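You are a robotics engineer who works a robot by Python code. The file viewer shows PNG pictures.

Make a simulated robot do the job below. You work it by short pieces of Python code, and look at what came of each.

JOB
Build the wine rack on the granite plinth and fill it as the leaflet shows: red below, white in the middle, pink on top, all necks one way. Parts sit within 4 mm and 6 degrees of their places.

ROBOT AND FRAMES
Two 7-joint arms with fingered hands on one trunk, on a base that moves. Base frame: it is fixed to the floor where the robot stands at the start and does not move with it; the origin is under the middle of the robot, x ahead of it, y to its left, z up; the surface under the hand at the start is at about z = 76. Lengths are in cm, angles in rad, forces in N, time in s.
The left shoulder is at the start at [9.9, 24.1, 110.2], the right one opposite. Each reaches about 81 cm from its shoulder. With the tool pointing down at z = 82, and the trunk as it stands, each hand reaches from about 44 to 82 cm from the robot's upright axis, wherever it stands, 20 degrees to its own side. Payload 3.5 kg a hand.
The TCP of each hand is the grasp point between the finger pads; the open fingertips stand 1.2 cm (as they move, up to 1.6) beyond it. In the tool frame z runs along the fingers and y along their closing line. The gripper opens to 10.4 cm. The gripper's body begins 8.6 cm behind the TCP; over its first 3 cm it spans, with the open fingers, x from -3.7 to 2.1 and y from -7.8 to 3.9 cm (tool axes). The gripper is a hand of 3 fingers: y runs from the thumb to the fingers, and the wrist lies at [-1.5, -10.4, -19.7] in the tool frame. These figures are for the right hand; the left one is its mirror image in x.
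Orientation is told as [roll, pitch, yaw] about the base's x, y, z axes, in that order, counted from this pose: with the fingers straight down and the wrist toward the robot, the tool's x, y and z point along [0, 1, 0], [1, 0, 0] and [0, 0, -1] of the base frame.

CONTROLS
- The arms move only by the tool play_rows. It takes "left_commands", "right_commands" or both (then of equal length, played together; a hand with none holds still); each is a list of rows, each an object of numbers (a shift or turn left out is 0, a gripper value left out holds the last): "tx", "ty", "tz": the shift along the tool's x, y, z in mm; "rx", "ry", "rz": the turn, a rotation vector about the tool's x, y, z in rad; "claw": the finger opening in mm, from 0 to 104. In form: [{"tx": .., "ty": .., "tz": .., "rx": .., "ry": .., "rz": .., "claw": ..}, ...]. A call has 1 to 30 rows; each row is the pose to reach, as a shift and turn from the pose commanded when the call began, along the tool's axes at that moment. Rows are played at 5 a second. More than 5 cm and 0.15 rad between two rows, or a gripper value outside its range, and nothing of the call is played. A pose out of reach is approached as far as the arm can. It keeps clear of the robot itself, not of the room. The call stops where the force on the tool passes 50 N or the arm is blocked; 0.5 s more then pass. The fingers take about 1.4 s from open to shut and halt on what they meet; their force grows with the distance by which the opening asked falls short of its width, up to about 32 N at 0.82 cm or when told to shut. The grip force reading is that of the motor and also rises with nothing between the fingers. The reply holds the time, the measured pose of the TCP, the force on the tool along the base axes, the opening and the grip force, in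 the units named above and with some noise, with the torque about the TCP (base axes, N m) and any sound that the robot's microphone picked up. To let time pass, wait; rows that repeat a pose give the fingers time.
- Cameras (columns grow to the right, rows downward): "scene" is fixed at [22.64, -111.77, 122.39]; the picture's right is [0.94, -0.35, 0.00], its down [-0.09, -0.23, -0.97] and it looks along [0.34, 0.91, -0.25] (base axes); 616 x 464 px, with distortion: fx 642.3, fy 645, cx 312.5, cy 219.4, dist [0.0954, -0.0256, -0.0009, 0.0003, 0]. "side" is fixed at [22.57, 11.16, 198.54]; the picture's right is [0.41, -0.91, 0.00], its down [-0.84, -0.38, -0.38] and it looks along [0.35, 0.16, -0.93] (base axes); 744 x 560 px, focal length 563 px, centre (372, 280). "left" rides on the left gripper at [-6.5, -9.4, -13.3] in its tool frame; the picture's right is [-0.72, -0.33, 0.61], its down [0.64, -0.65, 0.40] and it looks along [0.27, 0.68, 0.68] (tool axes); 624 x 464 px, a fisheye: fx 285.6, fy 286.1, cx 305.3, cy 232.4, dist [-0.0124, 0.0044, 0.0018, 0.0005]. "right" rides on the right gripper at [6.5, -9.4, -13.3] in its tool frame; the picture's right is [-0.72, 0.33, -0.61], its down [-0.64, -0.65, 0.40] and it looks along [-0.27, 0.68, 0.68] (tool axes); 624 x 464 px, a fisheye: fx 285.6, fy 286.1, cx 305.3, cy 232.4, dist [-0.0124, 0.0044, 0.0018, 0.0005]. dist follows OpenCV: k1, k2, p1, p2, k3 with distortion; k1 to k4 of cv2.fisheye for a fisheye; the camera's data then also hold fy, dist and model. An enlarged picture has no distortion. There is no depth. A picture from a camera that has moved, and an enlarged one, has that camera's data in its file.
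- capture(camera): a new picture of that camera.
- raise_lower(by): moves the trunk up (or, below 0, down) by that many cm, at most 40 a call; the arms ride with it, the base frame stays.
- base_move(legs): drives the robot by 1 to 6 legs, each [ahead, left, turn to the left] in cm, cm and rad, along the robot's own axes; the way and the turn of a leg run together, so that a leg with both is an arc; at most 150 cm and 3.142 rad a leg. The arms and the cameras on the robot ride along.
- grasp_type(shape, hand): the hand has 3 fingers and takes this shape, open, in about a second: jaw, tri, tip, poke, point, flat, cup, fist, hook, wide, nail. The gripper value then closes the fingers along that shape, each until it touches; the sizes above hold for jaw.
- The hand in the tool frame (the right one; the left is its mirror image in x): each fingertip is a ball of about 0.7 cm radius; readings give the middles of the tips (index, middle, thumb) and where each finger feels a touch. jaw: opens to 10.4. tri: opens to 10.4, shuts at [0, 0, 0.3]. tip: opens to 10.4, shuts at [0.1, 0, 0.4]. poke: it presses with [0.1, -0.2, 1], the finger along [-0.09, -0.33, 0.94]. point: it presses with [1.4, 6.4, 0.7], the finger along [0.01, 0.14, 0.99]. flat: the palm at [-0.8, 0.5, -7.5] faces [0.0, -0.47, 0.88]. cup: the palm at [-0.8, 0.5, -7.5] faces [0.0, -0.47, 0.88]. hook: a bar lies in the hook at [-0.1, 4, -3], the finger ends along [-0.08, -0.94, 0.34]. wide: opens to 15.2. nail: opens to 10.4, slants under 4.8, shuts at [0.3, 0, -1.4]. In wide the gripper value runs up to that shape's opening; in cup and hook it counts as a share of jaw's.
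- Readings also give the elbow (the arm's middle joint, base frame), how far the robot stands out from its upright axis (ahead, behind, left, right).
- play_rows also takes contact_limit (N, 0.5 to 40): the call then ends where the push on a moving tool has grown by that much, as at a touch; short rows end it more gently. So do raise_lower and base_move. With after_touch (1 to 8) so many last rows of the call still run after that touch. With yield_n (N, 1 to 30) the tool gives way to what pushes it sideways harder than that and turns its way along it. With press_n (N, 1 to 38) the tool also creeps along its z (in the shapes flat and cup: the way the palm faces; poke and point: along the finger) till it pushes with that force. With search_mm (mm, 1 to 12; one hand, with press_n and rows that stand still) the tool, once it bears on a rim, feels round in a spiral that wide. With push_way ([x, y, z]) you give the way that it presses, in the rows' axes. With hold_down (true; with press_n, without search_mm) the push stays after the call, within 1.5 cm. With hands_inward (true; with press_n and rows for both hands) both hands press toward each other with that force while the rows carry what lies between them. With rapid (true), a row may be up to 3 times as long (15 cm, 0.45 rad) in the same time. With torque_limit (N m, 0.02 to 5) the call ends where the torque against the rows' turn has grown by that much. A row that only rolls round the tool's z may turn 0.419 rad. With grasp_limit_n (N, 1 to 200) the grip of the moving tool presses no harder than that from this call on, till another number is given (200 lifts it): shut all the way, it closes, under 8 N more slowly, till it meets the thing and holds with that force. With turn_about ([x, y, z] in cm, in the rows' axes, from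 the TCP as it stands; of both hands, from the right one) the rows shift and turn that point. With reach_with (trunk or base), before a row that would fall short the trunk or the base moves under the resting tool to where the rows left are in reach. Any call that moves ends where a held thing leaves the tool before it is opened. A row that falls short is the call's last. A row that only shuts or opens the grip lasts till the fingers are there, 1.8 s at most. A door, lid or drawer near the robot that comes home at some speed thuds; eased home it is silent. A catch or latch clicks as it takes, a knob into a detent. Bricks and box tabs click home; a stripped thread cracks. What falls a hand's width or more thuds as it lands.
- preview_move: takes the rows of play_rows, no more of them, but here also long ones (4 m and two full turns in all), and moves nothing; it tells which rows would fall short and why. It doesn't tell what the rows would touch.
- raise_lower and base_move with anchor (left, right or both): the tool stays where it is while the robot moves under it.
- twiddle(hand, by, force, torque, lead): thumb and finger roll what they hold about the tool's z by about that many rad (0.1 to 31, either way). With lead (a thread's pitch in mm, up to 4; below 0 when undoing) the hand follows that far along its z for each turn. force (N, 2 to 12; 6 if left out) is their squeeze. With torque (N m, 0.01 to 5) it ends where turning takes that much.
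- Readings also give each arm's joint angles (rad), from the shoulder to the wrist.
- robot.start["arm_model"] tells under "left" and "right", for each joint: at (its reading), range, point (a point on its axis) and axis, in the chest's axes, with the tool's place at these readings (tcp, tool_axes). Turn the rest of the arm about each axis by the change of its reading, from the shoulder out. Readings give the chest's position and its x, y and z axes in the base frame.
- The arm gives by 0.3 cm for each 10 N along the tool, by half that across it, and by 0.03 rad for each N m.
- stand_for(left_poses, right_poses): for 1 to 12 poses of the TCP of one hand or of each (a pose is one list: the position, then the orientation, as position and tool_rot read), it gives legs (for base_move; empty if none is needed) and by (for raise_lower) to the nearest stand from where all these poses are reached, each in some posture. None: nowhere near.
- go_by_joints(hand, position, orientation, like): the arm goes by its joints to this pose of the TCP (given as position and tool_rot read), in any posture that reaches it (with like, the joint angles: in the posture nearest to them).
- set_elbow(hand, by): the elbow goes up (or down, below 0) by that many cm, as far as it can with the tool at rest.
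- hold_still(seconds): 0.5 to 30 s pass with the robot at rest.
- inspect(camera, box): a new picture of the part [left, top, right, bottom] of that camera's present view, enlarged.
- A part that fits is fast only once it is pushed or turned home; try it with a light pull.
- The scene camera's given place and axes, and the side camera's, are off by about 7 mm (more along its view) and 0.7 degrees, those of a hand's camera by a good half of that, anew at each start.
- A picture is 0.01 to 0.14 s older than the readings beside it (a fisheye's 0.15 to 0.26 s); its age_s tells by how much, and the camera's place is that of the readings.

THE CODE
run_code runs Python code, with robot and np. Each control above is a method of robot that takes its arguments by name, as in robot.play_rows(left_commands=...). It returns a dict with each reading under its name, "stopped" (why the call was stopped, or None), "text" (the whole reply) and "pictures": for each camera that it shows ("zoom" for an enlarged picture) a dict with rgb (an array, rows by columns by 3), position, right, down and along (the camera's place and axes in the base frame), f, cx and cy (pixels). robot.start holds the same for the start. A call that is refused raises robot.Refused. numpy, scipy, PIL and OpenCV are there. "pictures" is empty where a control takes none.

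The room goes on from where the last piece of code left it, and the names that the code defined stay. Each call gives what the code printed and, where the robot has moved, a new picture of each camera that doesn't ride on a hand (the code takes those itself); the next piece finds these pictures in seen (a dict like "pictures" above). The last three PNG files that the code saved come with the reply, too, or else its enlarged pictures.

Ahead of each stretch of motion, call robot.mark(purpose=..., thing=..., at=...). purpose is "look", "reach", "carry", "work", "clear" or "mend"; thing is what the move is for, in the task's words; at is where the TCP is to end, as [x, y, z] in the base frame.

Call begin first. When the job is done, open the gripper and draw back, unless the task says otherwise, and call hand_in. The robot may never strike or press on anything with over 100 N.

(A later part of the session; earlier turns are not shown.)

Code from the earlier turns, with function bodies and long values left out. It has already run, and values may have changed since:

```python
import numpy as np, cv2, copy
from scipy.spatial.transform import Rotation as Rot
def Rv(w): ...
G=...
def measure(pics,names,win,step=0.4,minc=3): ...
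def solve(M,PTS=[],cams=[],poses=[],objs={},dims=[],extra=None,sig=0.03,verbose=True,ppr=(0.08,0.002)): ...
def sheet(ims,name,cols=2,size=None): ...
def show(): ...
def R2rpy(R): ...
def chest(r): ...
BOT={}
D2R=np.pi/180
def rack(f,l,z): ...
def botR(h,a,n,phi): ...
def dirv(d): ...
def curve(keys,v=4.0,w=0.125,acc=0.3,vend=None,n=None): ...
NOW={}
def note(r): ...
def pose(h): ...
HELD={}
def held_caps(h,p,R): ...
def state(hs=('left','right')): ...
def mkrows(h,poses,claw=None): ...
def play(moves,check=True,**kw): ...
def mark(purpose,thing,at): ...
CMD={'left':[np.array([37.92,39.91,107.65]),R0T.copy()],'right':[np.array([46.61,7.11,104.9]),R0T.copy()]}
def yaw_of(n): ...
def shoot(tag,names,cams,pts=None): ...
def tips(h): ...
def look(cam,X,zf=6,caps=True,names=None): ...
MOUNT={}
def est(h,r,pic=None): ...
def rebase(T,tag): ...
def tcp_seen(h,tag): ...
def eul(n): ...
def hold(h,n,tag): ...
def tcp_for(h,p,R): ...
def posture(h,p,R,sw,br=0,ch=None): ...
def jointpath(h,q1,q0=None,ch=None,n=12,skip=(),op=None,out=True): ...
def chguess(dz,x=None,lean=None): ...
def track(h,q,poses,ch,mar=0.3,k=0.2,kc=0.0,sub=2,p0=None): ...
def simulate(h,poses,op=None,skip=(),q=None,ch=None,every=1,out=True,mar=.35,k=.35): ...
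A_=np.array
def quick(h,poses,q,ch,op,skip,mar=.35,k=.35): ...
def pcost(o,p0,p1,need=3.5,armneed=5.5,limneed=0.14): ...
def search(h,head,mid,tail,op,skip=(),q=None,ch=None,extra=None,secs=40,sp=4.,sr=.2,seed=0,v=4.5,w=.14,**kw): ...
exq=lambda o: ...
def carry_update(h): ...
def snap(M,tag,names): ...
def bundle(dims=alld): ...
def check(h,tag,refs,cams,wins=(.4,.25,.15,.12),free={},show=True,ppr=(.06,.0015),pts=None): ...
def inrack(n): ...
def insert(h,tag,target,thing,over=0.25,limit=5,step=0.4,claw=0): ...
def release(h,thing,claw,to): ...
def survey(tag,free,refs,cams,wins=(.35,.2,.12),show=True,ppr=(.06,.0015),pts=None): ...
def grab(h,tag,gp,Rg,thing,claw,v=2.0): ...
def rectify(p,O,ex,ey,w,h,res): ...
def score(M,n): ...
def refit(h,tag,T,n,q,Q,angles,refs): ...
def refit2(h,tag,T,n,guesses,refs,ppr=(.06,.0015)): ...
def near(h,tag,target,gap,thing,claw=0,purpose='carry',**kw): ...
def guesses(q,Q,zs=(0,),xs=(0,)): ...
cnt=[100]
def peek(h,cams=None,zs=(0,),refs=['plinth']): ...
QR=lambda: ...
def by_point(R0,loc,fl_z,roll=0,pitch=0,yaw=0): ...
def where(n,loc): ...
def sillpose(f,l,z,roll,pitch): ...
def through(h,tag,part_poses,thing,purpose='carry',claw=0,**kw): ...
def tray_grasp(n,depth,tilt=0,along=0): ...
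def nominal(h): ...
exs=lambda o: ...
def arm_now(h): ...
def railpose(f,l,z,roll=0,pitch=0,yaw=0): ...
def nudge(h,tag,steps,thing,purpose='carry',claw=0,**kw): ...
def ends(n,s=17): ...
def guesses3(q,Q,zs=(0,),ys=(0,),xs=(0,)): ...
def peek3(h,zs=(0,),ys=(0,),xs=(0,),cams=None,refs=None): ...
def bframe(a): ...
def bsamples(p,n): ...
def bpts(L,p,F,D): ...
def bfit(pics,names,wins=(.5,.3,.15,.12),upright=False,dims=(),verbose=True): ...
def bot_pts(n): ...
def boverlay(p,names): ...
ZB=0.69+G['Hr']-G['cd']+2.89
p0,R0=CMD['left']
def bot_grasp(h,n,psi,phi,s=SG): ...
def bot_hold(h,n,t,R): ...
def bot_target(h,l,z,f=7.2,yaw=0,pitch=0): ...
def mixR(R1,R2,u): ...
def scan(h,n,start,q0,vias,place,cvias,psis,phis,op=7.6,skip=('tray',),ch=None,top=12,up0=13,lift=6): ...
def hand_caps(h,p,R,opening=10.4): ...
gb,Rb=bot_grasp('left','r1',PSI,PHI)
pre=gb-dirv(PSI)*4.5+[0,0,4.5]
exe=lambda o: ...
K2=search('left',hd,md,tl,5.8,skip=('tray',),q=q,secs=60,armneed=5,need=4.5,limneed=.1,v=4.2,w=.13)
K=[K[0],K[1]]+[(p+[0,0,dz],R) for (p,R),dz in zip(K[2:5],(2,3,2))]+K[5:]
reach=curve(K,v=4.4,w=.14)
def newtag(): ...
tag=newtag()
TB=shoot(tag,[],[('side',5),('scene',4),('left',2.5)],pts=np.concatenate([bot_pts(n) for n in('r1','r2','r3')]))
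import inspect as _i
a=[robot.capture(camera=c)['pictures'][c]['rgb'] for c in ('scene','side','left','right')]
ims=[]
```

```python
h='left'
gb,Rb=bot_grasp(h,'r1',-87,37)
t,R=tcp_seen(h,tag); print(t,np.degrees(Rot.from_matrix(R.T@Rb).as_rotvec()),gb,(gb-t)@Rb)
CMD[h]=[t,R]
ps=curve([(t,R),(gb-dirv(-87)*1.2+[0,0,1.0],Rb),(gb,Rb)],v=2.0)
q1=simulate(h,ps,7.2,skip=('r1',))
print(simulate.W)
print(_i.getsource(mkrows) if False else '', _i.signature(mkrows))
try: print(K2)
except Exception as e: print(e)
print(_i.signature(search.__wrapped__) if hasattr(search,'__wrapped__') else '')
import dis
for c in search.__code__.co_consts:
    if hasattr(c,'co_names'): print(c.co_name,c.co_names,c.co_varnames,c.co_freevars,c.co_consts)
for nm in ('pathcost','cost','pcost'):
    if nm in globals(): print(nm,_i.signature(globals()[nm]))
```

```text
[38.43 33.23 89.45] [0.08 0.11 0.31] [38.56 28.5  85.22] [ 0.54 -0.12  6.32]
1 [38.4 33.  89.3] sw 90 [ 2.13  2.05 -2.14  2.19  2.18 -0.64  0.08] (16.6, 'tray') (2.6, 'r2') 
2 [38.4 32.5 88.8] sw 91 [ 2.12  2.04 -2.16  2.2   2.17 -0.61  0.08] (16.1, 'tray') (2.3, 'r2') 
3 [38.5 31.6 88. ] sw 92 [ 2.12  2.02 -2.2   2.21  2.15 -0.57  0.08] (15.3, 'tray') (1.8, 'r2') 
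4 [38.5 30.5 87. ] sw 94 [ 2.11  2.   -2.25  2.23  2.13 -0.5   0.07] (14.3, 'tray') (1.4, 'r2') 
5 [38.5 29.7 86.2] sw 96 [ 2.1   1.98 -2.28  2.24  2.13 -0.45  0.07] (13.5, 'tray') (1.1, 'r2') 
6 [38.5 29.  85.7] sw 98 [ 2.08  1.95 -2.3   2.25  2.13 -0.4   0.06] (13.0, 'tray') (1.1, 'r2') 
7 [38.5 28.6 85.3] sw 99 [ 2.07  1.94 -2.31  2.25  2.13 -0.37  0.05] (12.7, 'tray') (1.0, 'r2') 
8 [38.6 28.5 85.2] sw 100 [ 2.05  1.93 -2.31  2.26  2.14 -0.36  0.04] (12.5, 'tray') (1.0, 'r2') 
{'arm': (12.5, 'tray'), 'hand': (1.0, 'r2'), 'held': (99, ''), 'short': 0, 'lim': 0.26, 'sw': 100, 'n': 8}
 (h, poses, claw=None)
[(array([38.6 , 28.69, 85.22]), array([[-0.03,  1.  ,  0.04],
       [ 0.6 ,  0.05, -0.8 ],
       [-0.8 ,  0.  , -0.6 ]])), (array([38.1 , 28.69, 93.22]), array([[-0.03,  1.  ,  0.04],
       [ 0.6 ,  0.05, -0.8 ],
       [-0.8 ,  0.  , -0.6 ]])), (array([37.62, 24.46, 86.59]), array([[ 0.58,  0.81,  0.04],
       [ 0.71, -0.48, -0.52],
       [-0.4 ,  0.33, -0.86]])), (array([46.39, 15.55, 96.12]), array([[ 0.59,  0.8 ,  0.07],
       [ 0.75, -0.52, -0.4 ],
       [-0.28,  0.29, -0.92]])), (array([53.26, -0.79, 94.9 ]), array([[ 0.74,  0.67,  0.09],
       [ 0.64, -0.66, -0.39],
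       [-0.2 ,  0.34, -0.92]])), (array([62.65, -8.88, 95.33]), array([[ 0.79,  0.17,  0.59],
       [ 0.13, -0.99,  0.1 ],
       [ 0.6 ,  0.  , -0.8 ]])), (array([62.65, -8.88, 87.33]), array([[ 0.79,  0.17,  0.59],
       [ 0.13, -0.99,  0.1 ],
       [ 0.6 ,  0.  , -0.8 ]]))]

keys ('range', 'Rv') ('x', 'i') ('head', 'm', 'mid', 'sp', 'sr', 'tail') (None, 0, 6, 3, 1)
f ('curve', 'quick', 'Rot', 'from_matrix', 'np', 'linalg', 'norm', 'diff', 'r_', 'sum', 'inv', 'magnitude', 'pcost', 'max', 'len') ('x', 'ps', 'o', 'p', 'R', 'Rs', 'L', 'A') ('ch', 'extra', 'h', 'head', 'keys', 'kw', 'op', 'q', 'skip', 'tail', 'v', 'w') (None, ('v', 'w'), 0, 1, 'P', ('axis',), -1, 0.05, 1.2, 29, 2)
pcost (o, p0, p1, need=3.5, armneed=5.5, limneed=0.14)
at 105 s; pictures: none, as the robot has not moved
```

```python
mark('reach','red bottle',gb)
r=play({h:(ps+[ps[-1]],[72]*len(ps)+[0])},grasp_limit_n=200)
state([h]); print(NOW.get(h+'_touch'),NOW[h+'_fingertips']); print(r['text'])
```

```text
left pos [38.41 28.38 85.33] rpy [-52.83  -0.34   3.09] | cmd err [-0.15 -0.12  0.11] [ 0.19 -0.33  0.09] | fk-pos [ 0.05  0.03 -0.  ] 
   F [-0.1, -0.6, 0.4] M [0.01, 0.08, 0.03] grip 4.64 31.9 q [2.03, 1.925, -2.288, 2.265, 2.147, -0.342, 0.031] sw 101
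t 108.4 chest [8.14, -0.1, 110.08] lean 13.1 base [0.15, 0.03, 0.0] stopped: None
[[-0.58, 2.85, 0.31], [1.1, 2.87, 0.43], [-0.01, -2.89, 0.23]] [[-0.65, 3.17, 0.36], [1.11, 3.31, 0.42], [-0.06, -3.25, 0.28]]
clock: 108.4
left_position: [38.41, 28.38, 85.33]
left_tool_rot: [-0.922, -0.006, 0.054]
left_contact_force: [-0.1, -0.6, 0.4]
left_moment: [0.01, 0.08, 0.03]
left_grip_width: 4.64
left_grip_force: 31.9
left_shape: jaw
left_fingertips: [[-0.65, 3.17, 0.36], [1.11, 3.31, 0.42], [-0.06, -3.25, 0.28]]
left_touch: [[-0.58, 2.85, 0.31], [1.1, 2.87, 0.43], [-0.01, -2.89, 0.23]]
left_joint angles: [2.03, 1.925, -2.288, 2.265, 2.147, -0.342, 0.031]
left_elbow: [2.29, 53.06, 105.94]
right_position: [42.04, -32.05, 111.05]
right_tool_rot: [-0.001, -0.001, 0.434]
right_contact_force: [-1.2, 0.3, 0.1]
right_moment: [0.02, 0.03, 0.02]
right_grip_width: 10.37
right_grip_force: 0.1
right_shape: jaw
right_fingertips: [[0.65, 5.76, 0.31], [-1.13, 5.94, 0.35], [0.03, -5.89, 0.17]]
right_joint angles: [2.147, 1.388, -1.136, 2.093, -1.325, 1.585, -2.777]
right_elbow: [17.34, -53.37, 113.56]
left joints allow a turn about the tool's z of: [0.349, 0.0]
trunk travel left (down, up): [-19.5, 55.9]
robot x, y, heading: [0.15, 0.03, 0.0]
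stands out: [49.8, 24.0, 60.0, 60.0]
chest position: [8.14, -0.1, 110.08]
chest axes: [[0.9738, 0.0, -0.2275], [0.0, 1.0, 0.0001], [0.2275, -0.0001, 0.9738]]
at 108 s; pictures: scene, side
```

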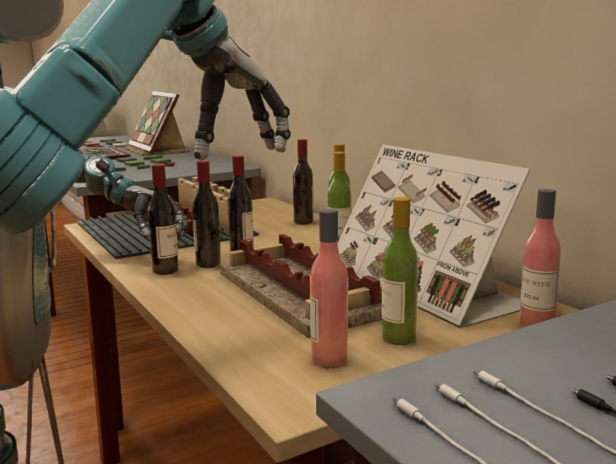

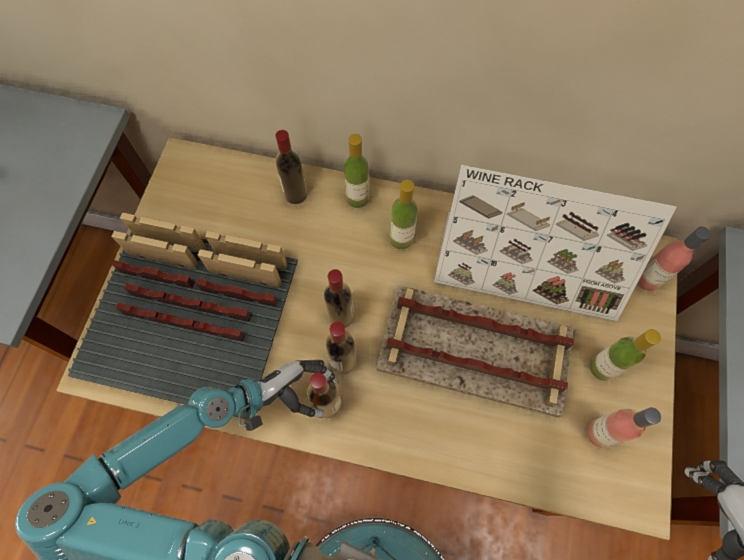

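```python
tag=newtag(); T=shoot(tag,[],[('side',6),('scene',6),('left',2.5),('right',5)],pts=bot_pts('r1')); rebase(T,tag)
print(len(T),[p['cam'] for p in T])
old=dict(BOT['r1'])
bfit(T,['r1'],upright=False)
print(BOT['r1'])
sheet([boverlay(p,['r1']) for p in T][:6],'a.png',3,size=.7)
t,R=tcp_seen(h,tag); bot_hold(h,'r1',t,R); print(HELD[h])
```

```text
6 ['side', 'scene', 'scene', 'left', 'left', 'right']
r1 [38.53 28.43 75.95] [-0.  0.  1.] sd [0.01 0.02 0.02 0.02 0.02] {'side': (52, 99), 'scene': (73, 104), 'left': (61, 75), 'right': (61, 97)}
{'p': array([38.53, 28.43, 75.95]), 'a': array([-0.,  0.,  1.])}
('r1', array([7.47, 0.  , 5.65]), array([[ 0.54, -0.27, -0.8 ],
       [-0.43, -0.9 ,  0.01],
       [-0.72,  0.34, -0.61]]))
at 108 s; pictures: a.png
```

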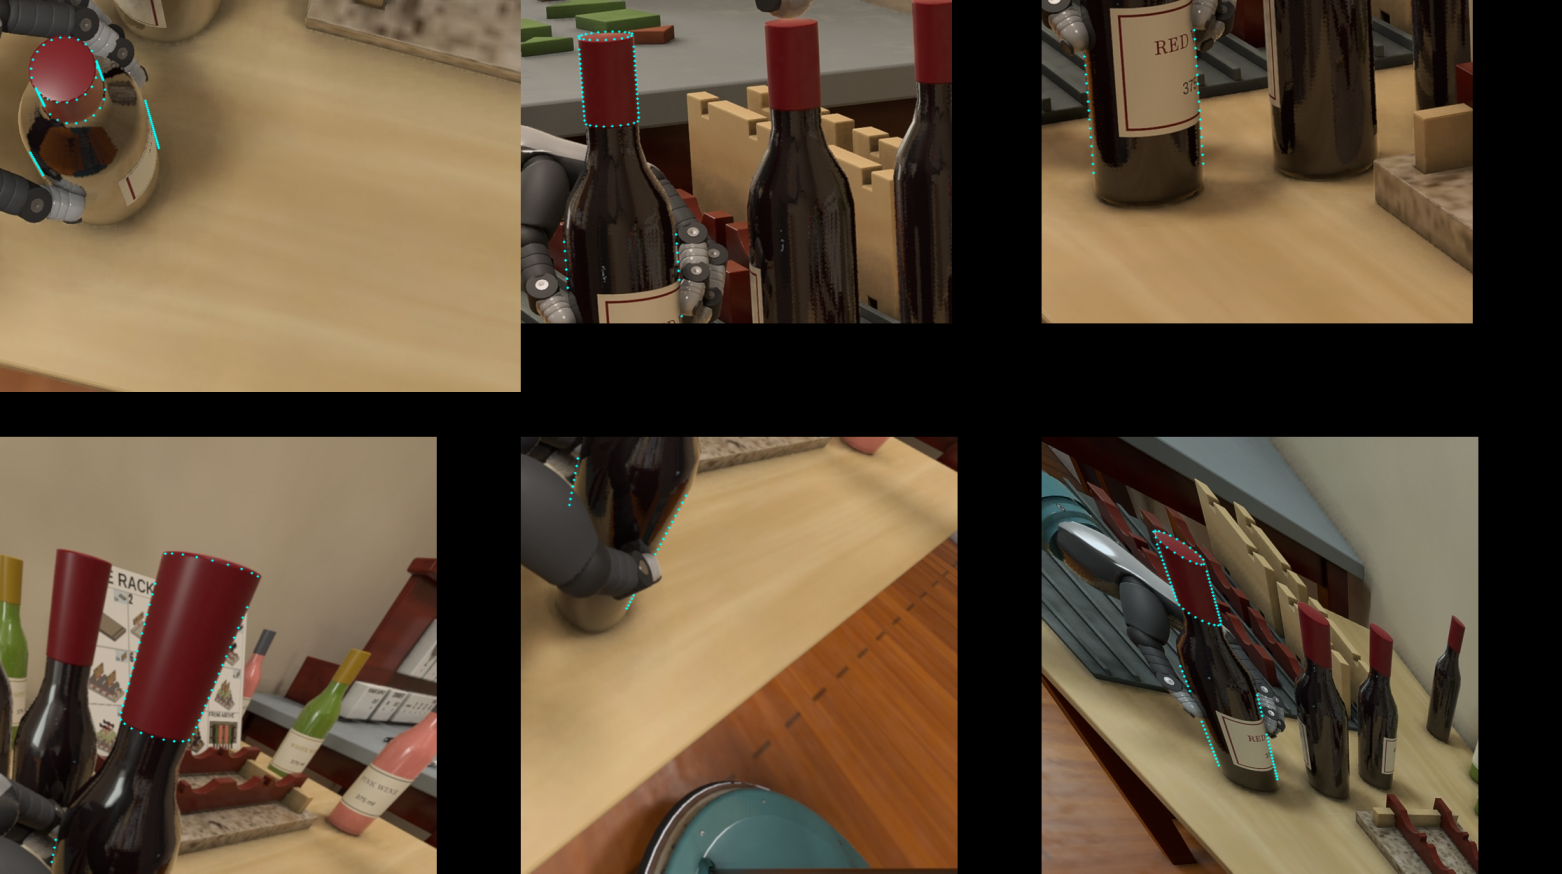

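```python
CMD[h]=[t,R]
tp,tR=bot_target(h,-1.5*G['pitch'],ZB); hov=tp+[0,0,2.2]
head=[(t,R),(t+[-.2,0,4],R)]
mid=[(A_([36.5,21,92.]),mixR(R,tR,.2)),(A_([42,9,97.]),mixR(R,tR,.45)),(A_([54,-4,97.]),mixR(R,tR,.75))]
tail=[(hov+[0,0,7],tR),(hov,tR)]
K2=search(h,head,mid,tail,5.8,skip=('tray',),secs=45,need=3.5,v=4.0,w=.125)
ps=curve(K2,v=4.0,w=.125); simulate(h,ps,5.8); print(simulate.W)
```

```text
cost 31.8 -> 5.8 in 63 rounds
   via [39.4 18.7 88.1] [-43.  -9. -19.]
   via [48.1 16.5 96.1] [ -0. -13. -48.]
   via [56.8 -6.4 90.1] [ 10. -16. -67.]
1 [38.4 28.3 86.1] sw 100 [ 2.    1.93 -2.24  2.28  2.13 -0.35  0.06] (13.4, 'tray') (1.5, 'r2') (-0.2, 'table') 
2 [38.5 27.4 87.7] sw 98 [ 1.97  1.92 -2.15  2.32  2.08 -0.37  0.13] (15.2, 'tray') (1.1, 'r2') (1.4, 'table') 
3 [38.8 25.5 88.7] sw 98 [ 1.95  1.85 -2.1   2.35  2.01 -0.37  0.18] (16.6, 'tray') (0.6, 'r2') (2.4, 'table') 
4 [39.4 23.3 89.1] sw 98 [ 1.94  1.76 -2.07  2.36  1.91 -0.36  0.24] (15.0, 'r2') (1.4, 'r2') (2.9, 'table') 
5 [40.2 21.4 89.5] sw 97 [ 1.94  1.67 -2.03  2.37  1.8  -0.36  0.31] (12.6, 'r2') (2.7, 'r2') (3.5, 'table') 
6 [41.2 20.  90.1] sw 97 [ 1.96  1.58 -2.    2.37  1.68 -0.39  0.38] (10.3, 'r2') (2.6, 'r2') (3.7, 'r2') 
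7 [42.3 18.8 90.9] sw 96 [ 1.99  1.5  -1.97  2.36  1.59 -0.43  0.43] (8.6, 'r2') (3.1, 'r2') (3.6, 'r2') 
8 [43.5 17.7 91.8] sw 95 [ 2.02  1.42 -1.94  2.35  1.52 -0.48  0.46] (7.5, 'r2') (3.5, 'r2') (3.5, 'sillA') 
9 [45.  16.5 92.7] sw 95 [ 2.05  1.33 -1.92  2.33  1.45 -0.52  0.48] (7.1, 'r2') (4.0, 'r2') (3.4, 'sillA') 
10 [46.6 15.  93.4] sw 96 [ 2.07  1.23 -1.9   2.3   1.38 -0.55  0.5 ] (7.2, 'r2') (4.5, 'r2') (3.5, 'long2') 
11 [48.4 12.6 93.8] sw 98 [ 2.08  1.09 -1.88  2.25  1.3  -0.57  0.53] (7.7, 'r2') (5.9, 'r2') (3.5, 'long2') 
12 [50.4  9.1 93.6] sw 99 [ 2.06  0.94 -1.87  2.18  1.2  -0.58  0.57] (8.5, 'r2') (8.2, 'r2') (3.5, 'long2') 
13 [52.2  5.6 93.2] sw 101 [ 2.04  0.79 -1.86  2.09  1.13 -0.58  0.58] (8.5, 'r2') (9.9, 'long2') (3.4, 'long2') 
14 [53.9  2.  92.6] sw 102 [ 2.02  0.65 -1.85  1.99  1.09 -0.57  0.57] (8.6, 'r2') (8.7, 'long2') (3.4, 'long2') 
15 [55.8 -1.5 92.1] sw 104 [ 2.01  0.51 -1.86  1.86  1.08 -0.57  0.52] (8.7, 'r2') (7.7, 'long2') (4.0, 'long2') 
16 [57.7 -4.5 92. ] sw 107 [ 2.02  0.37 -1.88  1.74  1.1  -0.56  0.42] (9.4, 'r2') (7.3, 'long2') (4.6, 'long1') 
17 [59.4 -6.4 92. ] sw 110 [ 2.04  0.27 -1.91  1.64  1.12 -0.57  0.33] (10.3, 'r2') (7.4, 'long2') (4.8, 'long1') 
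18 [60.9 -7.7 91.8] sw 112 [ 2.05  0.19 -1.93  1.55  1.11 -0.57  0.25] (10.4, 'r2') (7.4, 'long2') (5.0, 'long1') 
19 [62.  -8.5 90.7] sw 114 [ 2.04  0.13 -1.96  1.49  1.07 -0.57  0.21] (10.2, 'r2') (6.4, 'long2') (4.4, 'long1') 
20 [62.6 -8.8 88.6] sw 114 [ 2.    0.09 -1.99  1.46  0.99 -0.56  0.22] (9.2, 'r2') (4.4, 'long2') (2.6, 'long1') 
21 [62.7 -8.8 87.1] sw 114 [ 1.96  0.09 -2.    1.44  0.94 -0.56  0.24] (8.4, 'r2') (3.1, 'long2') (1.2, 'long2') 
22 [62.7 -8.8 86.5] sw 113 [ 1.95  0.08 -2.    1.44  0.92 -0.56  0.25] (8.0, 'r2') (2.5, 'long2') (0.6, 'long2') 
{'arm': (7.1, 'r2'), 'hand': (0.6, 'r2'), 'held': (-0.2, 'table'), 'short': 0, 'lim': 0.14, 'sw': 114, 'n': 22}
at 108 s; pictures: none, as the robot has not moved
```

```python
def ex(o,*a):
    hd=np.asarray(o['hand']); need=np.minimum(3.0,1.4+np.arange(len(hd))*0.3); need[-3:]=0
    return 8*np.sum(np.maximum(0,need-hd)**2)+3*np.sum(np.maximum(0,need-hd))
head=[(t,R),(t+[-.3,-.5,3.5],R)]
mid=[(A_([38,18.7,88.5]),K2[2][1]),K2[3],K2[4]]
K2=search(h,head,mid,tail,5.8,skip=('tray',),secs=50,need=3.5,v=4.0,w=.125,extra=ex,sp=2.5,sr=.12,limneed=.1)
ps=curve(K2,v=4.0,w=.125); simulate(h,ps,5.8); print(simulate.W)
```

```text
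cost 19.4 -> 5.9 in 95 rounds
   via [33.5 26.5 83.9] [-31. -20. -29.]
   via [48.5 15.8 96.7] [ 10. -18. -59.]
   via [62.3 -6.9 87.7] [ -1. -20. -55.]
1 [38.3 28.3 86.1] sw 100 [ 2.    1.93 -2.24  2.28  2.13 -0.35  0.06] (13.4, 'tray') (1.6, 'r2') (-0.3, 'table') 
2 [37.9 27.9 87. ] sw 98 [ 2.    1.95 -2.21  2.31  2.12 -0.39  0.04] (14.4, 'tray') (1.8, 'r2') (0.7, 'table') 
3 [37.4 27.5 87.3] sw 97 [ 2.04  1.97 -2.22  2.32  2.12 -0.42 -0.05] (14.7, 'tray') (2.0, 'r2') (1.0, 'table') 
4 [37.  27.  87.2] sw 95 [ 2.08  1.97 -2.24  2.33  2.12 -0.45 -0.17] (14.8, 'tray') (2.3, 'r2') (1.1, 'table') 
5 [36.8 26.4 87.1] sw 95 [ 2.1   1.96 -2.26  2.33  2.12 -0.47 -0.27] (15.0, 'tray') (2.7, 'r2') (1.1, 'table') 
6 [36.8 25.7 87.1] sw 94 [ 2.12  1.93 -2.27  2.35  2.1  -0.47 -0.36] (15.3, 'tray') (3.0, 'r2') (1.4, 'table') 
7 [37.3 24.9 87.4] sw 94 [ 2.12  1.88 -2.26  2.36  2.06 -0.45 -0.4 ] (16.2, 'tray') (3.5, 'r2') (2.0, 'table') 
8 [38.2 23.8 88.1] sw 95 [ 2.12  1.81 -2.22  2.38  1.98 -0.43 -0.37] (15.6, 'r2') (4.2, 'r2') (1.6, 'r2') 
9 [39.7 22.4 89.1] sw 95 [ 2.11  1.71 -2.17  2.4   1.85 -0.41 -0.27] (13.2, 'r2') (4.8, 'r2') (0.9, 'r2') 
10 [41.7 20.4 90.5] sw 95 [ 2.13  1.58 -2.12  2.4   1.65 -0.4  -0.08] (10.3, 'r2') (4.6, 'r2') (1.3, 'r2') 
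11 [44.4 17.9 91.9] sw 97 [ 2.16  1.41 -2.09  2.37  1.45 -0.4   0.14] (7.8, 'r2') (4.6, 'r2') (3.4, 'long2') 
12 [47.1 15.1 92.8] sw 99 [ 2.16  1.24 -2.05  2.31  1.28 -0.4   0.33] (6.4, 'r2') (4.0, 'r2') (3.2, 'long2') 
13 [49.7 12.1 93.2] sw 101 [ 2.13  1.08 -2.01  2.23  1.17 -0.42  0.46] (6.1, 'r2') (5.0, 'r2') (3.3, 'long2') 
14 [52.1  8.9 92.9] sw 103 [ 2.08  0.93 -1.96  2.13  1.1  -0.43  0.55] (6.5, 'r2') (6.6, 'r2') (3.2, 'long2') 
15 [54.4  5.7 92.4] sw 104 [ 2.04  0.79 -1.93  2.02  1.07 -0.43  0.6 ] (6.4, 'r2') (7.9, 'long2') (3.2, 'long2') 
16 [56.5  2.4 91.6] sw 105 [ 2.01  0.65 -1.92  1.9   1.06 -0.43  0.61] (6.5, 'r2') (6.7, 'long2') (3.5, 'long2') 
17 [58.6 -1.  90.9] sw 106 [ 1.99  0.51 -1.92  1.76  1.08 -0.42  0.58] (7.1, 'r2') (5.7, 'long2') (2.3, 'long1') 
18 [60.4 -4.2 90.7] sw 110 [ 2.01  0.36 -1.95  1.62  1.14 -0.42  0.49] (8.2, 'r2') (5.6, 'long2') (2.0, 'long1') 
19 [61.4 -6.1 90.9] sw 113 [ 2.04  0.26 -1.98  1.55  1.17 -0.43  0.41] (10.0, 'r2') (6.1, 'long2') (2.8, 'long1') 
20 [62.  -7.3 91.2] sw 116 [ 2.07  0.19 -2.    1.5   1.18 -0.45  0.34] (10.8, 'r2') (6.6, 'long2') (3.7, 'long1') 
21 [62.4 -8.1 91.1] sw 118 [ 2.09  0.13 -2.03  1.48  1.15 -0.47  0.29] (11.4, 'r2') (6.8, 'long2') (4.3, 'long1') 
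22 [62.6 -8.5 90.3] sw 120 [ 2.09  0.09 -2.05  1.46  1.1  -0.49  0.27] (11.5, 'r2') (6.3, 'long2') (4.0, 'long1') 
23 [62.7 -8.8 88.6] sw 120 [ 2.05  0.07 -2.07  1.45  1.01 -0.5   0.29] (10.8, 'r2') (4.4, 'long2') (2.6, 'long1') 
24 [62.7 -8.8 87.1] sw 119 [ 2.02  0.06 -2.07  1.44  0.95 -0.51  0.32] (9.9, 'r2') (3.1, 'long2') (1.2, 'long2') 
25 [62.7 -8.8 86.5] sw 119 [ 2.    0.06 -2.07  1.44  0.93 -0.51  0.33] (9.5, 'r2') (2.5, 'long2') (0.6, 'long2') 
{'arm': (6.1, 'r2'), 'hand': (1.6, 'r2'), 'held': (-0.3, 'table'), 'short': 0, 'lim': 0.12, 'sw': 119, 'n': 25}
at 108 s; pictures: none, as the robot has not moved
```

```python
import time
def cost2(h,ps,p0,R0,q,ch,op,skip,need,armneed,limneed,c0,c1,g0=(.3,.6),g1=(.3,.6)):
    o=quick(h,ps,q,ch,op,skip); P=np.array([p0]+[p for p,_ in ps]); Rs=Rot.from_matrix([R0]+[r for _,r in ps])
    dP=np.diff(P,axis=0); dW=(Rs[1:]*Rs[:-1].inv()).as_rotvec(); L=np.linalg.norm(dP,axis=1); A=np.linalg.norm(dW,axis=1)
    s=np.cumsum(L+10*A); e=s[-1]-s; c=0.05*L.sum()+1.2*A.sum()+2*max(0,len(ps)-30)
    for j,k in enumerate(('hand','held')):
        if k not in o or o[k] is None or len(np.atleast_1d(o[k]))!=len(ps): continue
        nd=np.minimum(need,np.minimum(c0[k]+g0[j]*s,c1[k]+g1[j]*e)); d=np.maximum(0,nd-np.asarray(o[k])); c+=(2*d+d*d).sum()
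    nd=np.minimum(armneed,np.minimum(c0['arm']+.2*s,c1['arm']+.2*e)); d=np.maximum(0,nd-o['arm']); c+=(d+d*d).sum()*.6
    d=np.maximum(0,min(1.5,c0['body'],c1['body'])-o['body']); c+=(d+d*d).sum()
    d=np.maximum(0,limneed-o['lim']); c+=(15*d+200*d*d).sum()+30*np.sum(o['err'])+10*np.maximum(0,o['dq']-.28).sum()
    V=np.c_[dP,dW*15]; U=V/np.maximum(np.linalg.norm(V,axis=1,keepdims=True),1e-6); c+=1.0*(np.linalg.norm(np.diff(U,axis=0),axis=1)**2).sum()
    c+=0.25*np.abs(np.diff(np.vstack([q,o['Q']]),axis=0)).sum()
    return c,o
def search2(h,head,mid,tail,op,skip=('tray',),q=None,ch=None,secs=40,sp=3.0,sr=.15,seed=0,v=4.2,w=.13,need=3.5,armneed=5.5,limneed=.12,extra=None,**kw):
    q=np.array(NOW[h+'_joint angles'] if q is None else q,float); ch=ch or chest(NOW); rs=np.random.default_rng(seed); m=len(mid)
    keys=lambda x: head+[(mid[i][0]+sp*x[6*i:6*i+3],Rv(sr*x[6*i+3:6*i+6])@mid[i][1]) for i in range(m)]+tail
    ps=curve(keys(np.zeros(6*m)),v=v,w=w); o0=quick(h,[head[0],head[0]],q,ch,op,skip); o1=quick(h,ps,q,ch,op,skip)
    gv=lambda o,k,i: float(np.atleast_1d(o[k])[i]) if k in o and o[k] is not None else 99
    c0={k:gv(o0,k,0) for k in('hand','held','arm','body')}; c1={k:gv(o1,k,-1) for k in c0}
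    def f(x):
        ps=curve(keys(x),v=v,w=w); c,o=cost2(h,ps,*head[0],q,ch,op,skip,need,armneed,limneed,c0,c1,**kw)
        return c+(extra(o,ps) if extra else 0)
    n=6*m; lam=16; mu=8; wts=np.log(mu+.5)-np.log(np.arange(1,mu+1)); wts/=wts.sum(); mean=np.zeros(n); C=np.eye(n); sig=1.; bx=mean.copy(); bf=f0=f(mean); t0=time.time(); g=0
    while time.time()-t0<secs:
        Y=rs.standard_normal((lam,n))@np.linalg.cholesky(C+1e-9*np.eye(n)).T; F=np.array([f(mean+sig*y) for y in Y]); i=np.argsort(F)[:mu]
        if F[i[0]]<bf: bf=F[i[0]]; bx=mean+sig*Y[i[0]]
        mean=mean+sig*wts@Y[i]; C=.87*C+.13*(Y[i].T*wts)@Y[i]; sig*=.985; g+=1
    K=keys(bx); print('cost %.1f -> %.1f in %d rounds'%(f0,bf,g),{k:round(v_,1) for k,v_ in c0.items()},{k:round(v_,1) for k,v_ in c1.items()})
    for p,R_ in K[len(head):len(head)+m]: print('   via',np.round(p,1),np.round(np.degrees(R2rpy(R_))))
    return K
head=[(t,R),(t+[-.3,-.5,3.5],R)]
mid=[(A_([36.5,20,91.]),mixR(R,tR,.2)),(A_([45,12,96.]),mixR(R,tR,.55)),(A_([56,-5,95.]),mixR(R,tR,.85))]
tail=[(hov+[0,0,5],tR),(hov,tR)]
K2=search2(h,head,mid,tail,5.8,secs=60,v=4.0,w=.125,limneed=.1)
ps=curve(K2,v=4.0,w=.125); simulate(h,ps,5.8); print(simulate.W)
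```

```text
cost 58.8 -> 8.6 in 75 rounds {'hand': 1.5, 'held': -1.0, 'arm': 15.1, 'body': 22.0} {'hand': 2.5, 'held': 0.6, 'arm': 8.7, 'body': 9.5}
   via [31.2 29.1 89.1] [-50.  -4.  -4.]
   via [46.5 13.1 97.4] [-14. -13. -54.]
   via [55.6 -0.1 95.4] [ 14. -11. -71.]
1 [38.3 28.3 86. ] sw 100 [ 2.    1.93 -2.24  2.28  2.13 -0.35  0.06] (13.4, 'tray') (1.6, 'r2') (-0.3, 'table') 
2 [37.5 28.1 87.7] sw 98 [ 1.97  1.97 -2.15  2.33  2.1  -0.4   0.11] (15.1, 'tray') (2.3, 'r2') (1.4, 'table') 
3 [35.9 27.7 89.2] sw 95 [ 1.98  2.03 -2.09  2.37  2.1  -0.5   0.07] (16.9, 'tray') (3.5, 'r2') (2.9, 'table') 
4 [35.4 26.6 90.1] sw 93 [ 1.99  2.01 -2.06  2.4   2.09 -0.55  0.03] (18.2, 'tray') (3.9, 'r2') (3.9, 'table') 
5 [36.  25.1 91. ] sw 92 [ 2.01  1.94 -2.02  2.41  2.05 -0.56  0.03] (18.6, 'r2') (4.1, 'r2') (4.9, 'table') 
6 [37.1 23.4 91.9] sw 92 [ 2.03  1.83 -1.99  2.41  2.01 -0.56  0.05] (16.1, 'r2') (4.7, 'r2') (4.7, 'r2') 
7 [38.6 21.6 92.9] sw 91 [ 2.05  1.71 -1.96  2.39  1.96 -0.56  0.09] (13.3, 'r2') (4.1, 'r2') (4.0, 'r2') 
8 [40.3 19.6 93.7] sw 92 [ 2.07  1.57 -1.93  2.36  1.92 -0.56  0.11] (10.7, 'r2') (4.0, 'r2') (3.9, 'r2') 
9 [42.1 17.4 94.6] sw 93 [ 2.09  1.43 -1.91  2.32  1.88 -0.56  0.13] (8.6, 'r2') (4.8, 'r2') (4.8, 'r2') 
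10 [44.1 15.2 95.3] sw 94 [ 2.11  1.29 -1.89  2.26  1.85 -0.57  0.13] (7.5, 'r2') (5.0, 'r2') (6.2, 'sillA') 
11 [46.1 12.8 95.9] sw 96 [ 2.12  1.14 -1.87  2.19  1.81 -0.57  0.12] (7.6, 'r2') (6.0, 'r2') (5.8, 'long2') 
12 [48.2 10.2 96.2] sw 98 [ 2.13  1.   -1.87  2.12  1.76 -0.57  0.12] (8.6, 'r2') (8.0, 'r2') (5.6, 'long2') 
13 [50.3  7.4 96.2] sw 101 [ 2.14  0.87 -1.87  2.05  1.68 -0.57  0.12] (10.2, 'r2') (10.4, 'r2') (5.8, 'long2') 
14 [52.4  4.6 95.9] sw 104 [ 2.14  0.73 -1.88  1.97  1.58 -0.56  0.15] (11.1, 'r2') (12.2, 'long2') (6.1, 'long2') 
15 [54.5  1.7 95.3] sw 107 [ 2.14  0.6  -1.9   1.89  1.46 -0.55  0.18] (11.8, 'r2') (11.0, 'long2') (6.5, 'long2') 
16 [56.5 -1.  94.5] sw 109 [ 2.13  0.47 -1.91  1.81  1.35 -0.55  0.21] (12.1, 'r2') (10.0, 'long2') (7.1, 'long2') 
17 [58.5 -3.6 93.5] sw 111 [ 2.11  0.35 -1.93  1.71  1.24 -0.56  0.22] (11.9, 'r2') (9.0, 'long2') (6.3, 'long1') 
18 [60.4 -6.  92.1] sw 113 [ 2.08  0.24 -1.95  1.61  1.15 -0.57  0.21] (11.2, 'r2') (7.8, 'long2') (5.4, 'long1') 
19 [61.8 -7.7 90.3] sw 114 [ 2.04  0.15 -1.97  1.52  1.06 -0.57  0.21] (10.1, 'r2') (6.0, 'long2') (4.1, 'long1') 
20 [62.5 -8.6 88.4] sw 114 [ 2.    0.1  -1.99  1.46  0.99 -0.56  0.23] (9.1, 'r2') (4.2, 'long2') (2.5, 'long1') 
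21 [62.7 -8.8 87.1] sw 114 [ 1.96  0.09 -2.    1.44  0.94 -0.56  0.24] (8.4, 'r2') (3.0, 'long2') (1.2, 'long2') 
22 [62.7 -8.8 86.5] sw 113 [ 1.95  0.08 -2.    1.44  0.92 -0.56  0.25] (8.0, 'r2') (2.5, 'long2') (0.6, 'long2') 
{'arm': (7.5, 'r2'), 'hand': (1.6, 'r2'), 'held': (-0.3, 'table'), 'short': 0, 'lim': 0.1, 'sw': 114, 'n': 22}
at 108 s; pictures: none, as the robot has not moved
```

```python
def bpeek(h,cams=[('side',6),('scene',6),('left',2.5),('right',4)],wins=(.7,.4,.2,.12),show=True,others=()):
    n=HELD[h][0]; carry_update(h); tag=newtag(); T=shoot(tag,[],cams,pts=bot_pts(n)); rebase(T,tag)
    poses=sorted(set(p['pose'] for p in T if p['cam'] in MOUNT)); bfit(T,[n],wins=wins,verbose=False)
    for win in(.2,.12):
        M=measure(T,bpeek.refs,win); solve(M,poses=poses,objs={},ppr=(.06,.0015),verbose=win<.15)
    bfit(T,[n],wins=(.2,.12)); t,R=tcp_seen(h,tag); bot_hold(h,n,t,R); binrack(n)
    print('in hand',HELD[h][1],HELD[h][2][:,2],'along the bottle',(t-BOT[n]['p'])@BOT[n]['a'])
    if show: sheet([boverlay(p,[n]) for p in T][:6],'a.png',3,size=.7)
    bpeek.T=T; return tag
bpeek.refs=['plinth','sillA','sillB','long1','long2']
def binrack(n):
    b=BOT[n]; p=(b['p']-rack(0,0,0))@QR(); a=b['a']@QR(); at=lambda f:p+a*(f-p[0])/a[0]
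    print(n,'base',np.round(p,2),'rear rail',np.round(at(4.8)[1:],2),'front rail',np.round(at(-4.8)[1:],2),'yaw %.1f pitch %.1f'%(np.degrees(np.arctan2(-a[1],-a[0])),np.degrees(np.arcsin(a[2]))))
mark('carry','red bottle',tp)
r=play({h:(ps,0)}); state([h]); print(NOW.get(h+'_touch'),NOW[h+'_fingertips'])
tag=bpeek(h)
```

```text
left pos [62.46 -8.85 86.46] rpy [ 37.01  -0.23 -81.07] | cmd err [-0.21 -0.03 -0.04] [-0.26  0.2  -0.4 ] | fk-pos [0.21 0.1  0.05] 
   F [-0.6, -0.5, -6.2] M [-0.02, 0.05, -0.01] grip 4.28 32.2 q [1.957, 0.082, -2.011, 1.442, 0.923, -0.541, 0.264] sw 115
t 113.2 chest [8.3, 0.06, 110.18] lean 13.1 base [0.15, 0.03, 0.0] stopped: None
[[-0.6, 2.7, 0.33], [1.0, 2.85, 0.5], [-0.12, -2.91, 0.32]] [[-0.64, 3.04, 0.51], [1.12, 3.12, 0.36], [-0.22, -3.39, 0.37]]
   {'side122': (106, 0.022), 'scene122': (256, 0.016), 'left122': (221, 0.015), 'right122': (262, 0.018)}
r1 [71.91 -7.   86.61] [-0.98 -0.18 -0.  ] sd [0.03 0.02 0.03 0.02 0.02] {'side': (22, 34), 'scene': (14, 22), 'left': (19, 34), 'right': (18, 32)}
r1 base [  7.24 -12.48   8.49] rear rail [-12.5    8.49] front rail [-12.59   8.48] yaw 0.5 pitch -0.1
in hand [ 7.77 -0.43  5.64] [-0.8   0.02 -0.6 ] along the bottle 9.60574841781592
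at 113 s; pictures: scene, side, a.png
```

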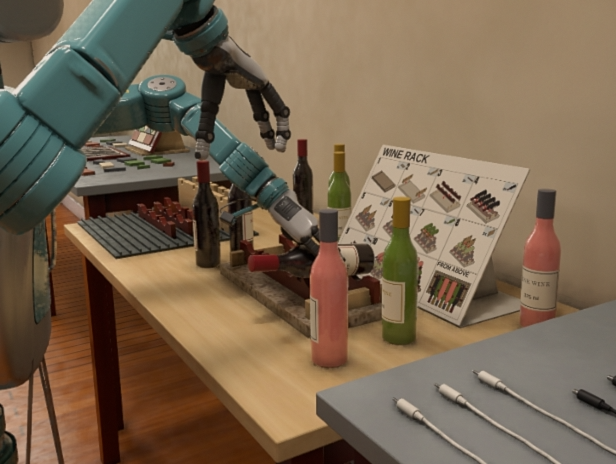

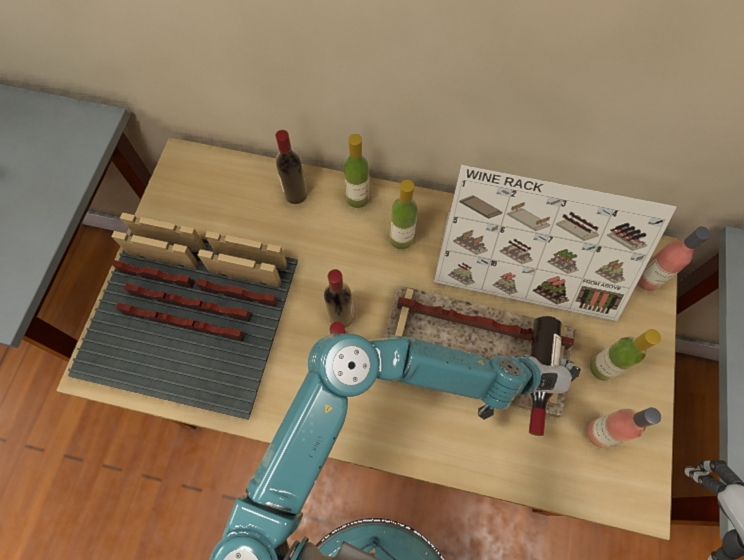

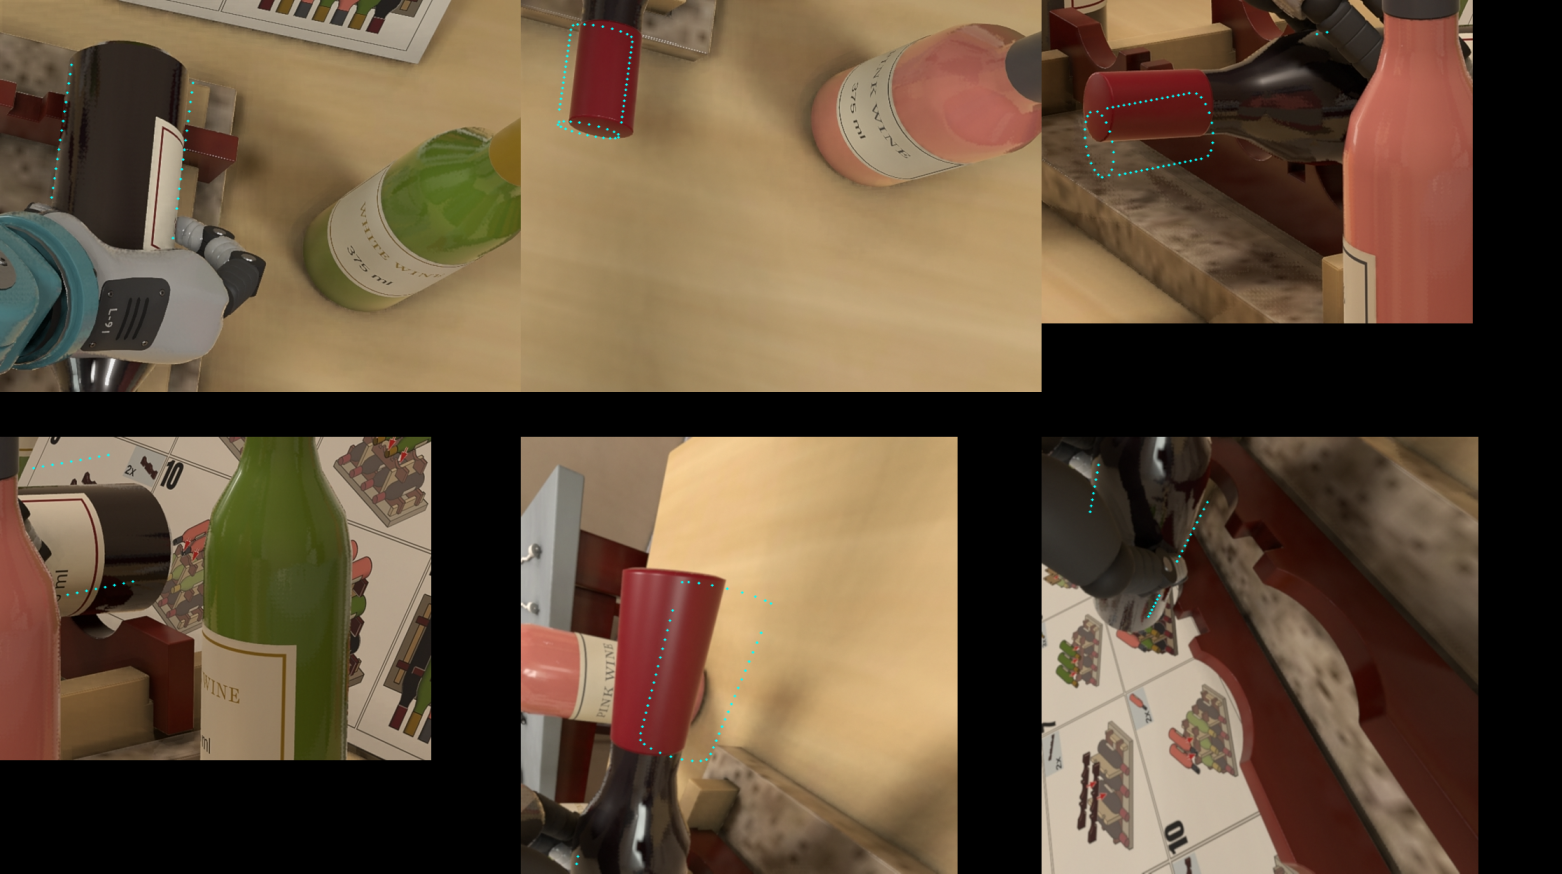

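```python
import io,contextlib
def bscore(T,n,win=.12):
    k=0;N=0
    for p in T:
        s=bsamples(p,n)
        if s is None: continue
    return k
buf=io.StringIO()
def bmulti(T,n,h,tag,pitches=(0,4,8,12,-4),yaws=(0,)):
    t,R=tcp_seen(h,tag); b0=dict(BOT[n]); out=[]
    for pi in pitches:
      for ya in yaws:
        dR=Rv(R[:,1]*pi*D2R*(1 if (np.cross(R[:,1],b0['a'])@(-R[:,2]))>0 else -1))@Rv(np.cross(b0['a'],R[:,1])*ya*D2R)
        BOT[n].update(p=t+dR@(b0['p']-t),a=dR@b0['a'])
        with contextlib.redirect_stdout(io.StringIO()) as f: bfit(T,[n],wins=(.7,.4,.2,.12))
        s=f.getvalue(); d=eval(s[s.index('{'):]); out.append((sum(v[0] for v in d.values()),sum(v[1] for v in d.values()),BOT[n]['p'].copy(),BOT[n]['a'].copy()))
    print([o[:2] for o in out]); b=max(out,key=lambda o:o[0]); BOT[n].update(p=b[2],a=b[3])
T=bpeek.T; bmulti(T,'r1',h,tag); bfit(T,['r1'],wins=(.2,.12)); binrack('r1')
sheet([boverlay(p,['r1']) for p in T][:9],'a.png',3,size=.7)
```

```text
[(76, 119), (232, 319), (231, 319), (120, 175), (70, 131)]
r1 [71.68 -7.19 85.12] [-0.98 -0.17  0.13] sd [0.01 0.01 0.01 0.01 0.01] {'side': (80, 88), 'scene': (52, 79), 'left': (67, 78), 'right': (34, 74)}
r1 base [  6.98 -12.62   7.01] rear rail [-12.64   7.3 ] front rail [-12.72   8.59] yaw 0.5 pitch 7.6
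at 113 s; pictures: a.png
```

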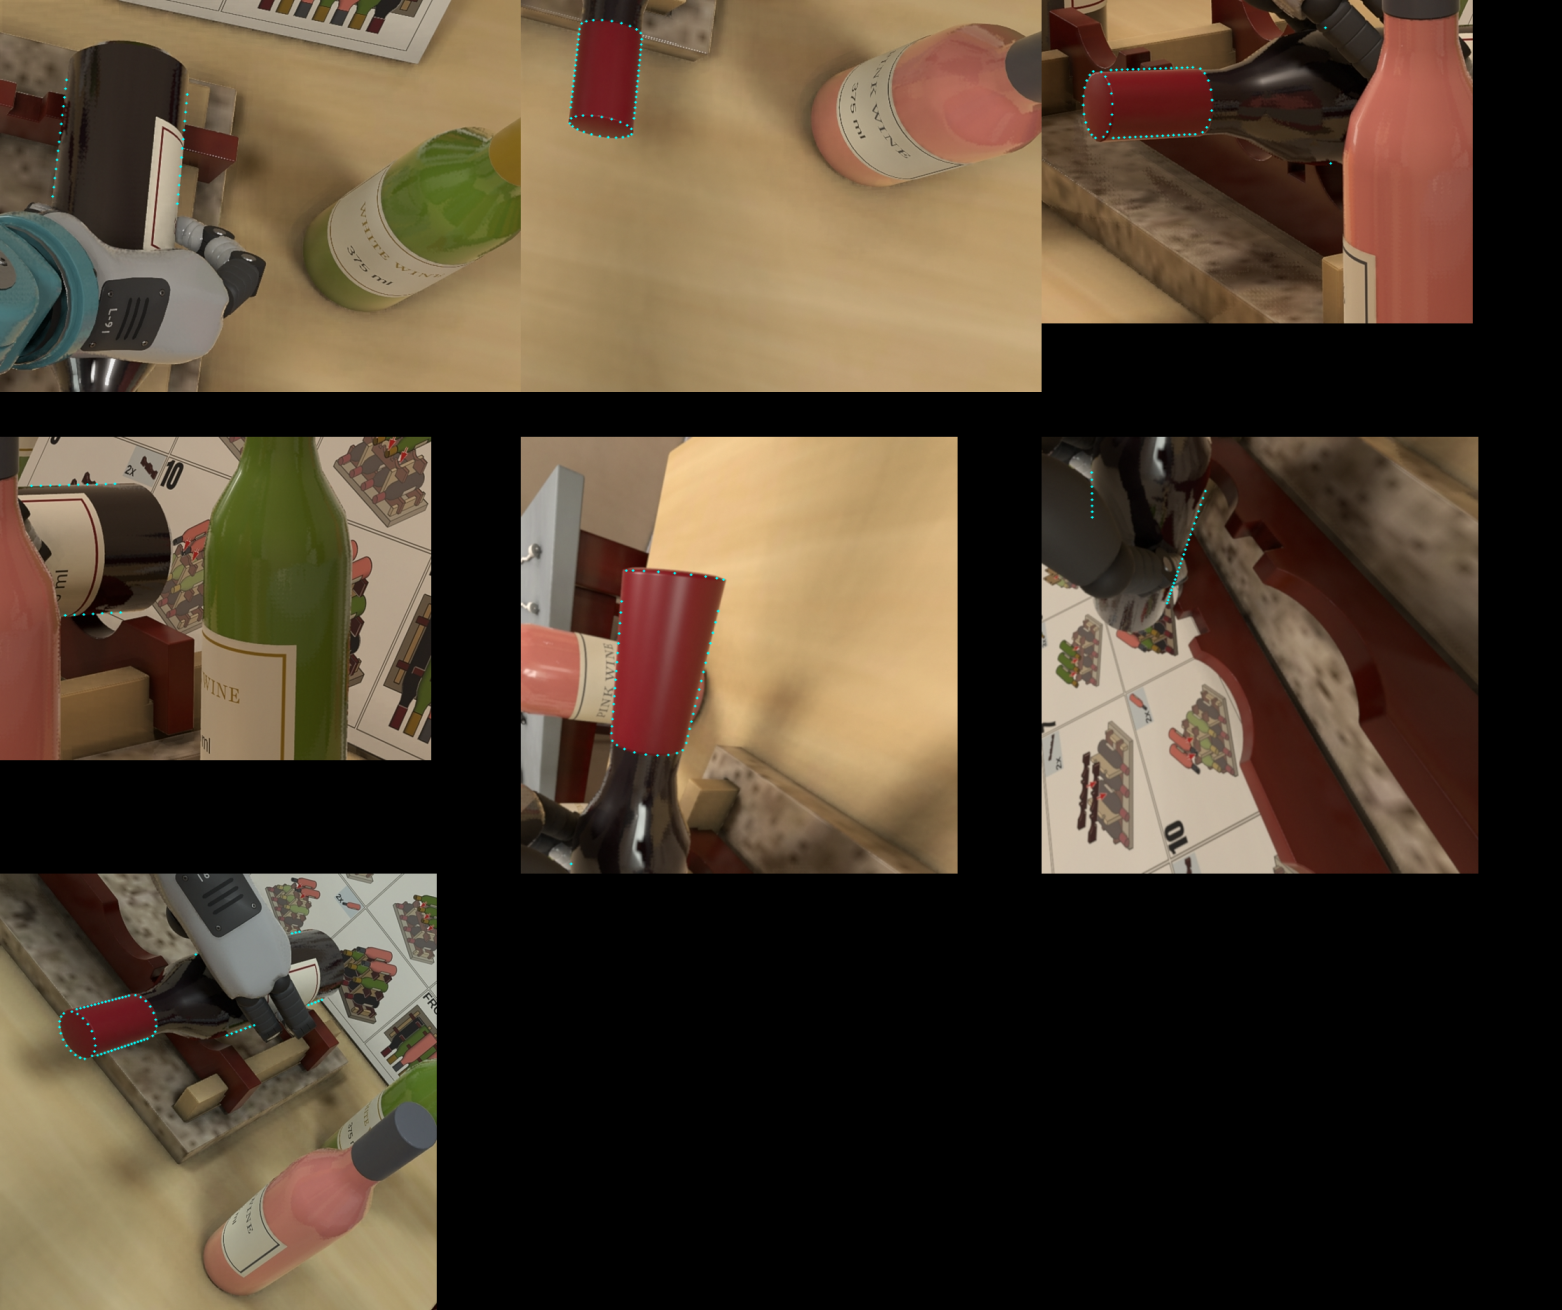

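```python
t,R=tcp_seen(h,tag); bot_hold(h,'r1',t,R); print(HELD[h][1],HELD[h][2][:,2],'s',(t-BOT['r1']['p'])@BOT['r1']['a'], 'off axis',np.linalg.norm(np.cross(t-BOT['r1']['p'],BOT['r1']['a'])))
tp,tR=bot_target(h,-1.5*G['pitch'],ZB); print(t,tp,np.degrees(R2rpy(R)),np.degrees(R2rpy(tR)))
CMD[h]=[t,R]
ps=curve([(t,R),(tp+[0,0,1.2],tR),(tp+[0,0,.5],tR)],v=1.0,w=.05)+[(tp+[0,0,z],tR) for z in(.25,0,-.2)]
simulate(h,ps,5.8,skip=()); print(simulate.W)
```

```text
[ 6.67 -0.29  6.67] [-0.71  0.02 -0.7 ] s 9.436817683021516 off axis 0.09890212844351194
[62.49 -8.91 86.44] [62.63 -8.97 84.38] [ 37.    -0.25 -81.13] [ 44.64   0.   -81.61]
1 [62.5 -8.9 86.4] sw 114 [ 1.95  0.08 -2.01  1.45  0.89 -0.55  0.28] (8.0, 'r2') (2.3, 'long2') (-0.5, 'long1') 
2 [62.5 -8.9 86.2] sw 113 [ 1.94  0.08 -2.    1.46  0.84 -0.57  0.31] (7.7, 'r2') (2.2, 'long2') (-0.5, 'long1') 
3 [62.6 -8.9 86. ] sw 112 [ 1.92  0.09 -1.99  1.48  0.76 -0.59  0.34] (7.2, 'r2') (2.0, 'long2') (-0.5, 'long1') 
4 [62.6 -9.  85.6] sw 111 [ 1.89  0.09 -1.98  1.49  0.68 -0.62  0.38] (6.6, 'r2') (1.8, 'long2') (-0.6, 'long1') 
5 [62.6 -9.  85.3] sw 110 [ 1.88  0.09 -1.98  1.5   0.62 -0.63  0.4 ] (6.2, 'r2') (1.5, 'long2') (-0.7, 'long1') 
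6 [62.6 -9.  85. ] sw 110 [ 1.86  0.09 -1.98  1.5   0.59 -0.64  0.4 ] (5.9, 'r2') (1.3, 'long2') (-1.0, 'long2') 
7 [62.6 -9.  84.9] sw 110 [ 1.86  0.09 -1.98  1.49  0.59 -0.64  0.41] (5.9, 'r2') (1.3, 'long2') (-1.1, 'long2') 
8 [62.6 -9.  84.6] sw 109 [ 1.85  0.09 -1.98  1.49  0.58 -0.64  0.41] (5.7, 'r2') (1.1, 'long2') (-1.3, 'long2') 
9 [62.6 -9.  84.4] sw 109 [ 1.85  0.09 -1.98  1.49  0.57 -0.64  0.41] (5.6, 'r2') (0.9, 'long2') (-1.6, 'long2') 
10 [62.6 -9.  84.2] sw 109 [ 1.84  0.09 -1.98  1.49  0.57 -0.64  0.41] (5.5, 'r2') (0.7, 'long2') (-1.8, 'long2') 
{'arm': (5.5, 'r2'), 'hand': (0.7, 'long2'), 'held': (-1.8, 'long2'), 'short': 0, 'lim': 0.48, 'sw': 110, 'n': 10}
at 113 s; pictures: none, as the robot has not moved
```

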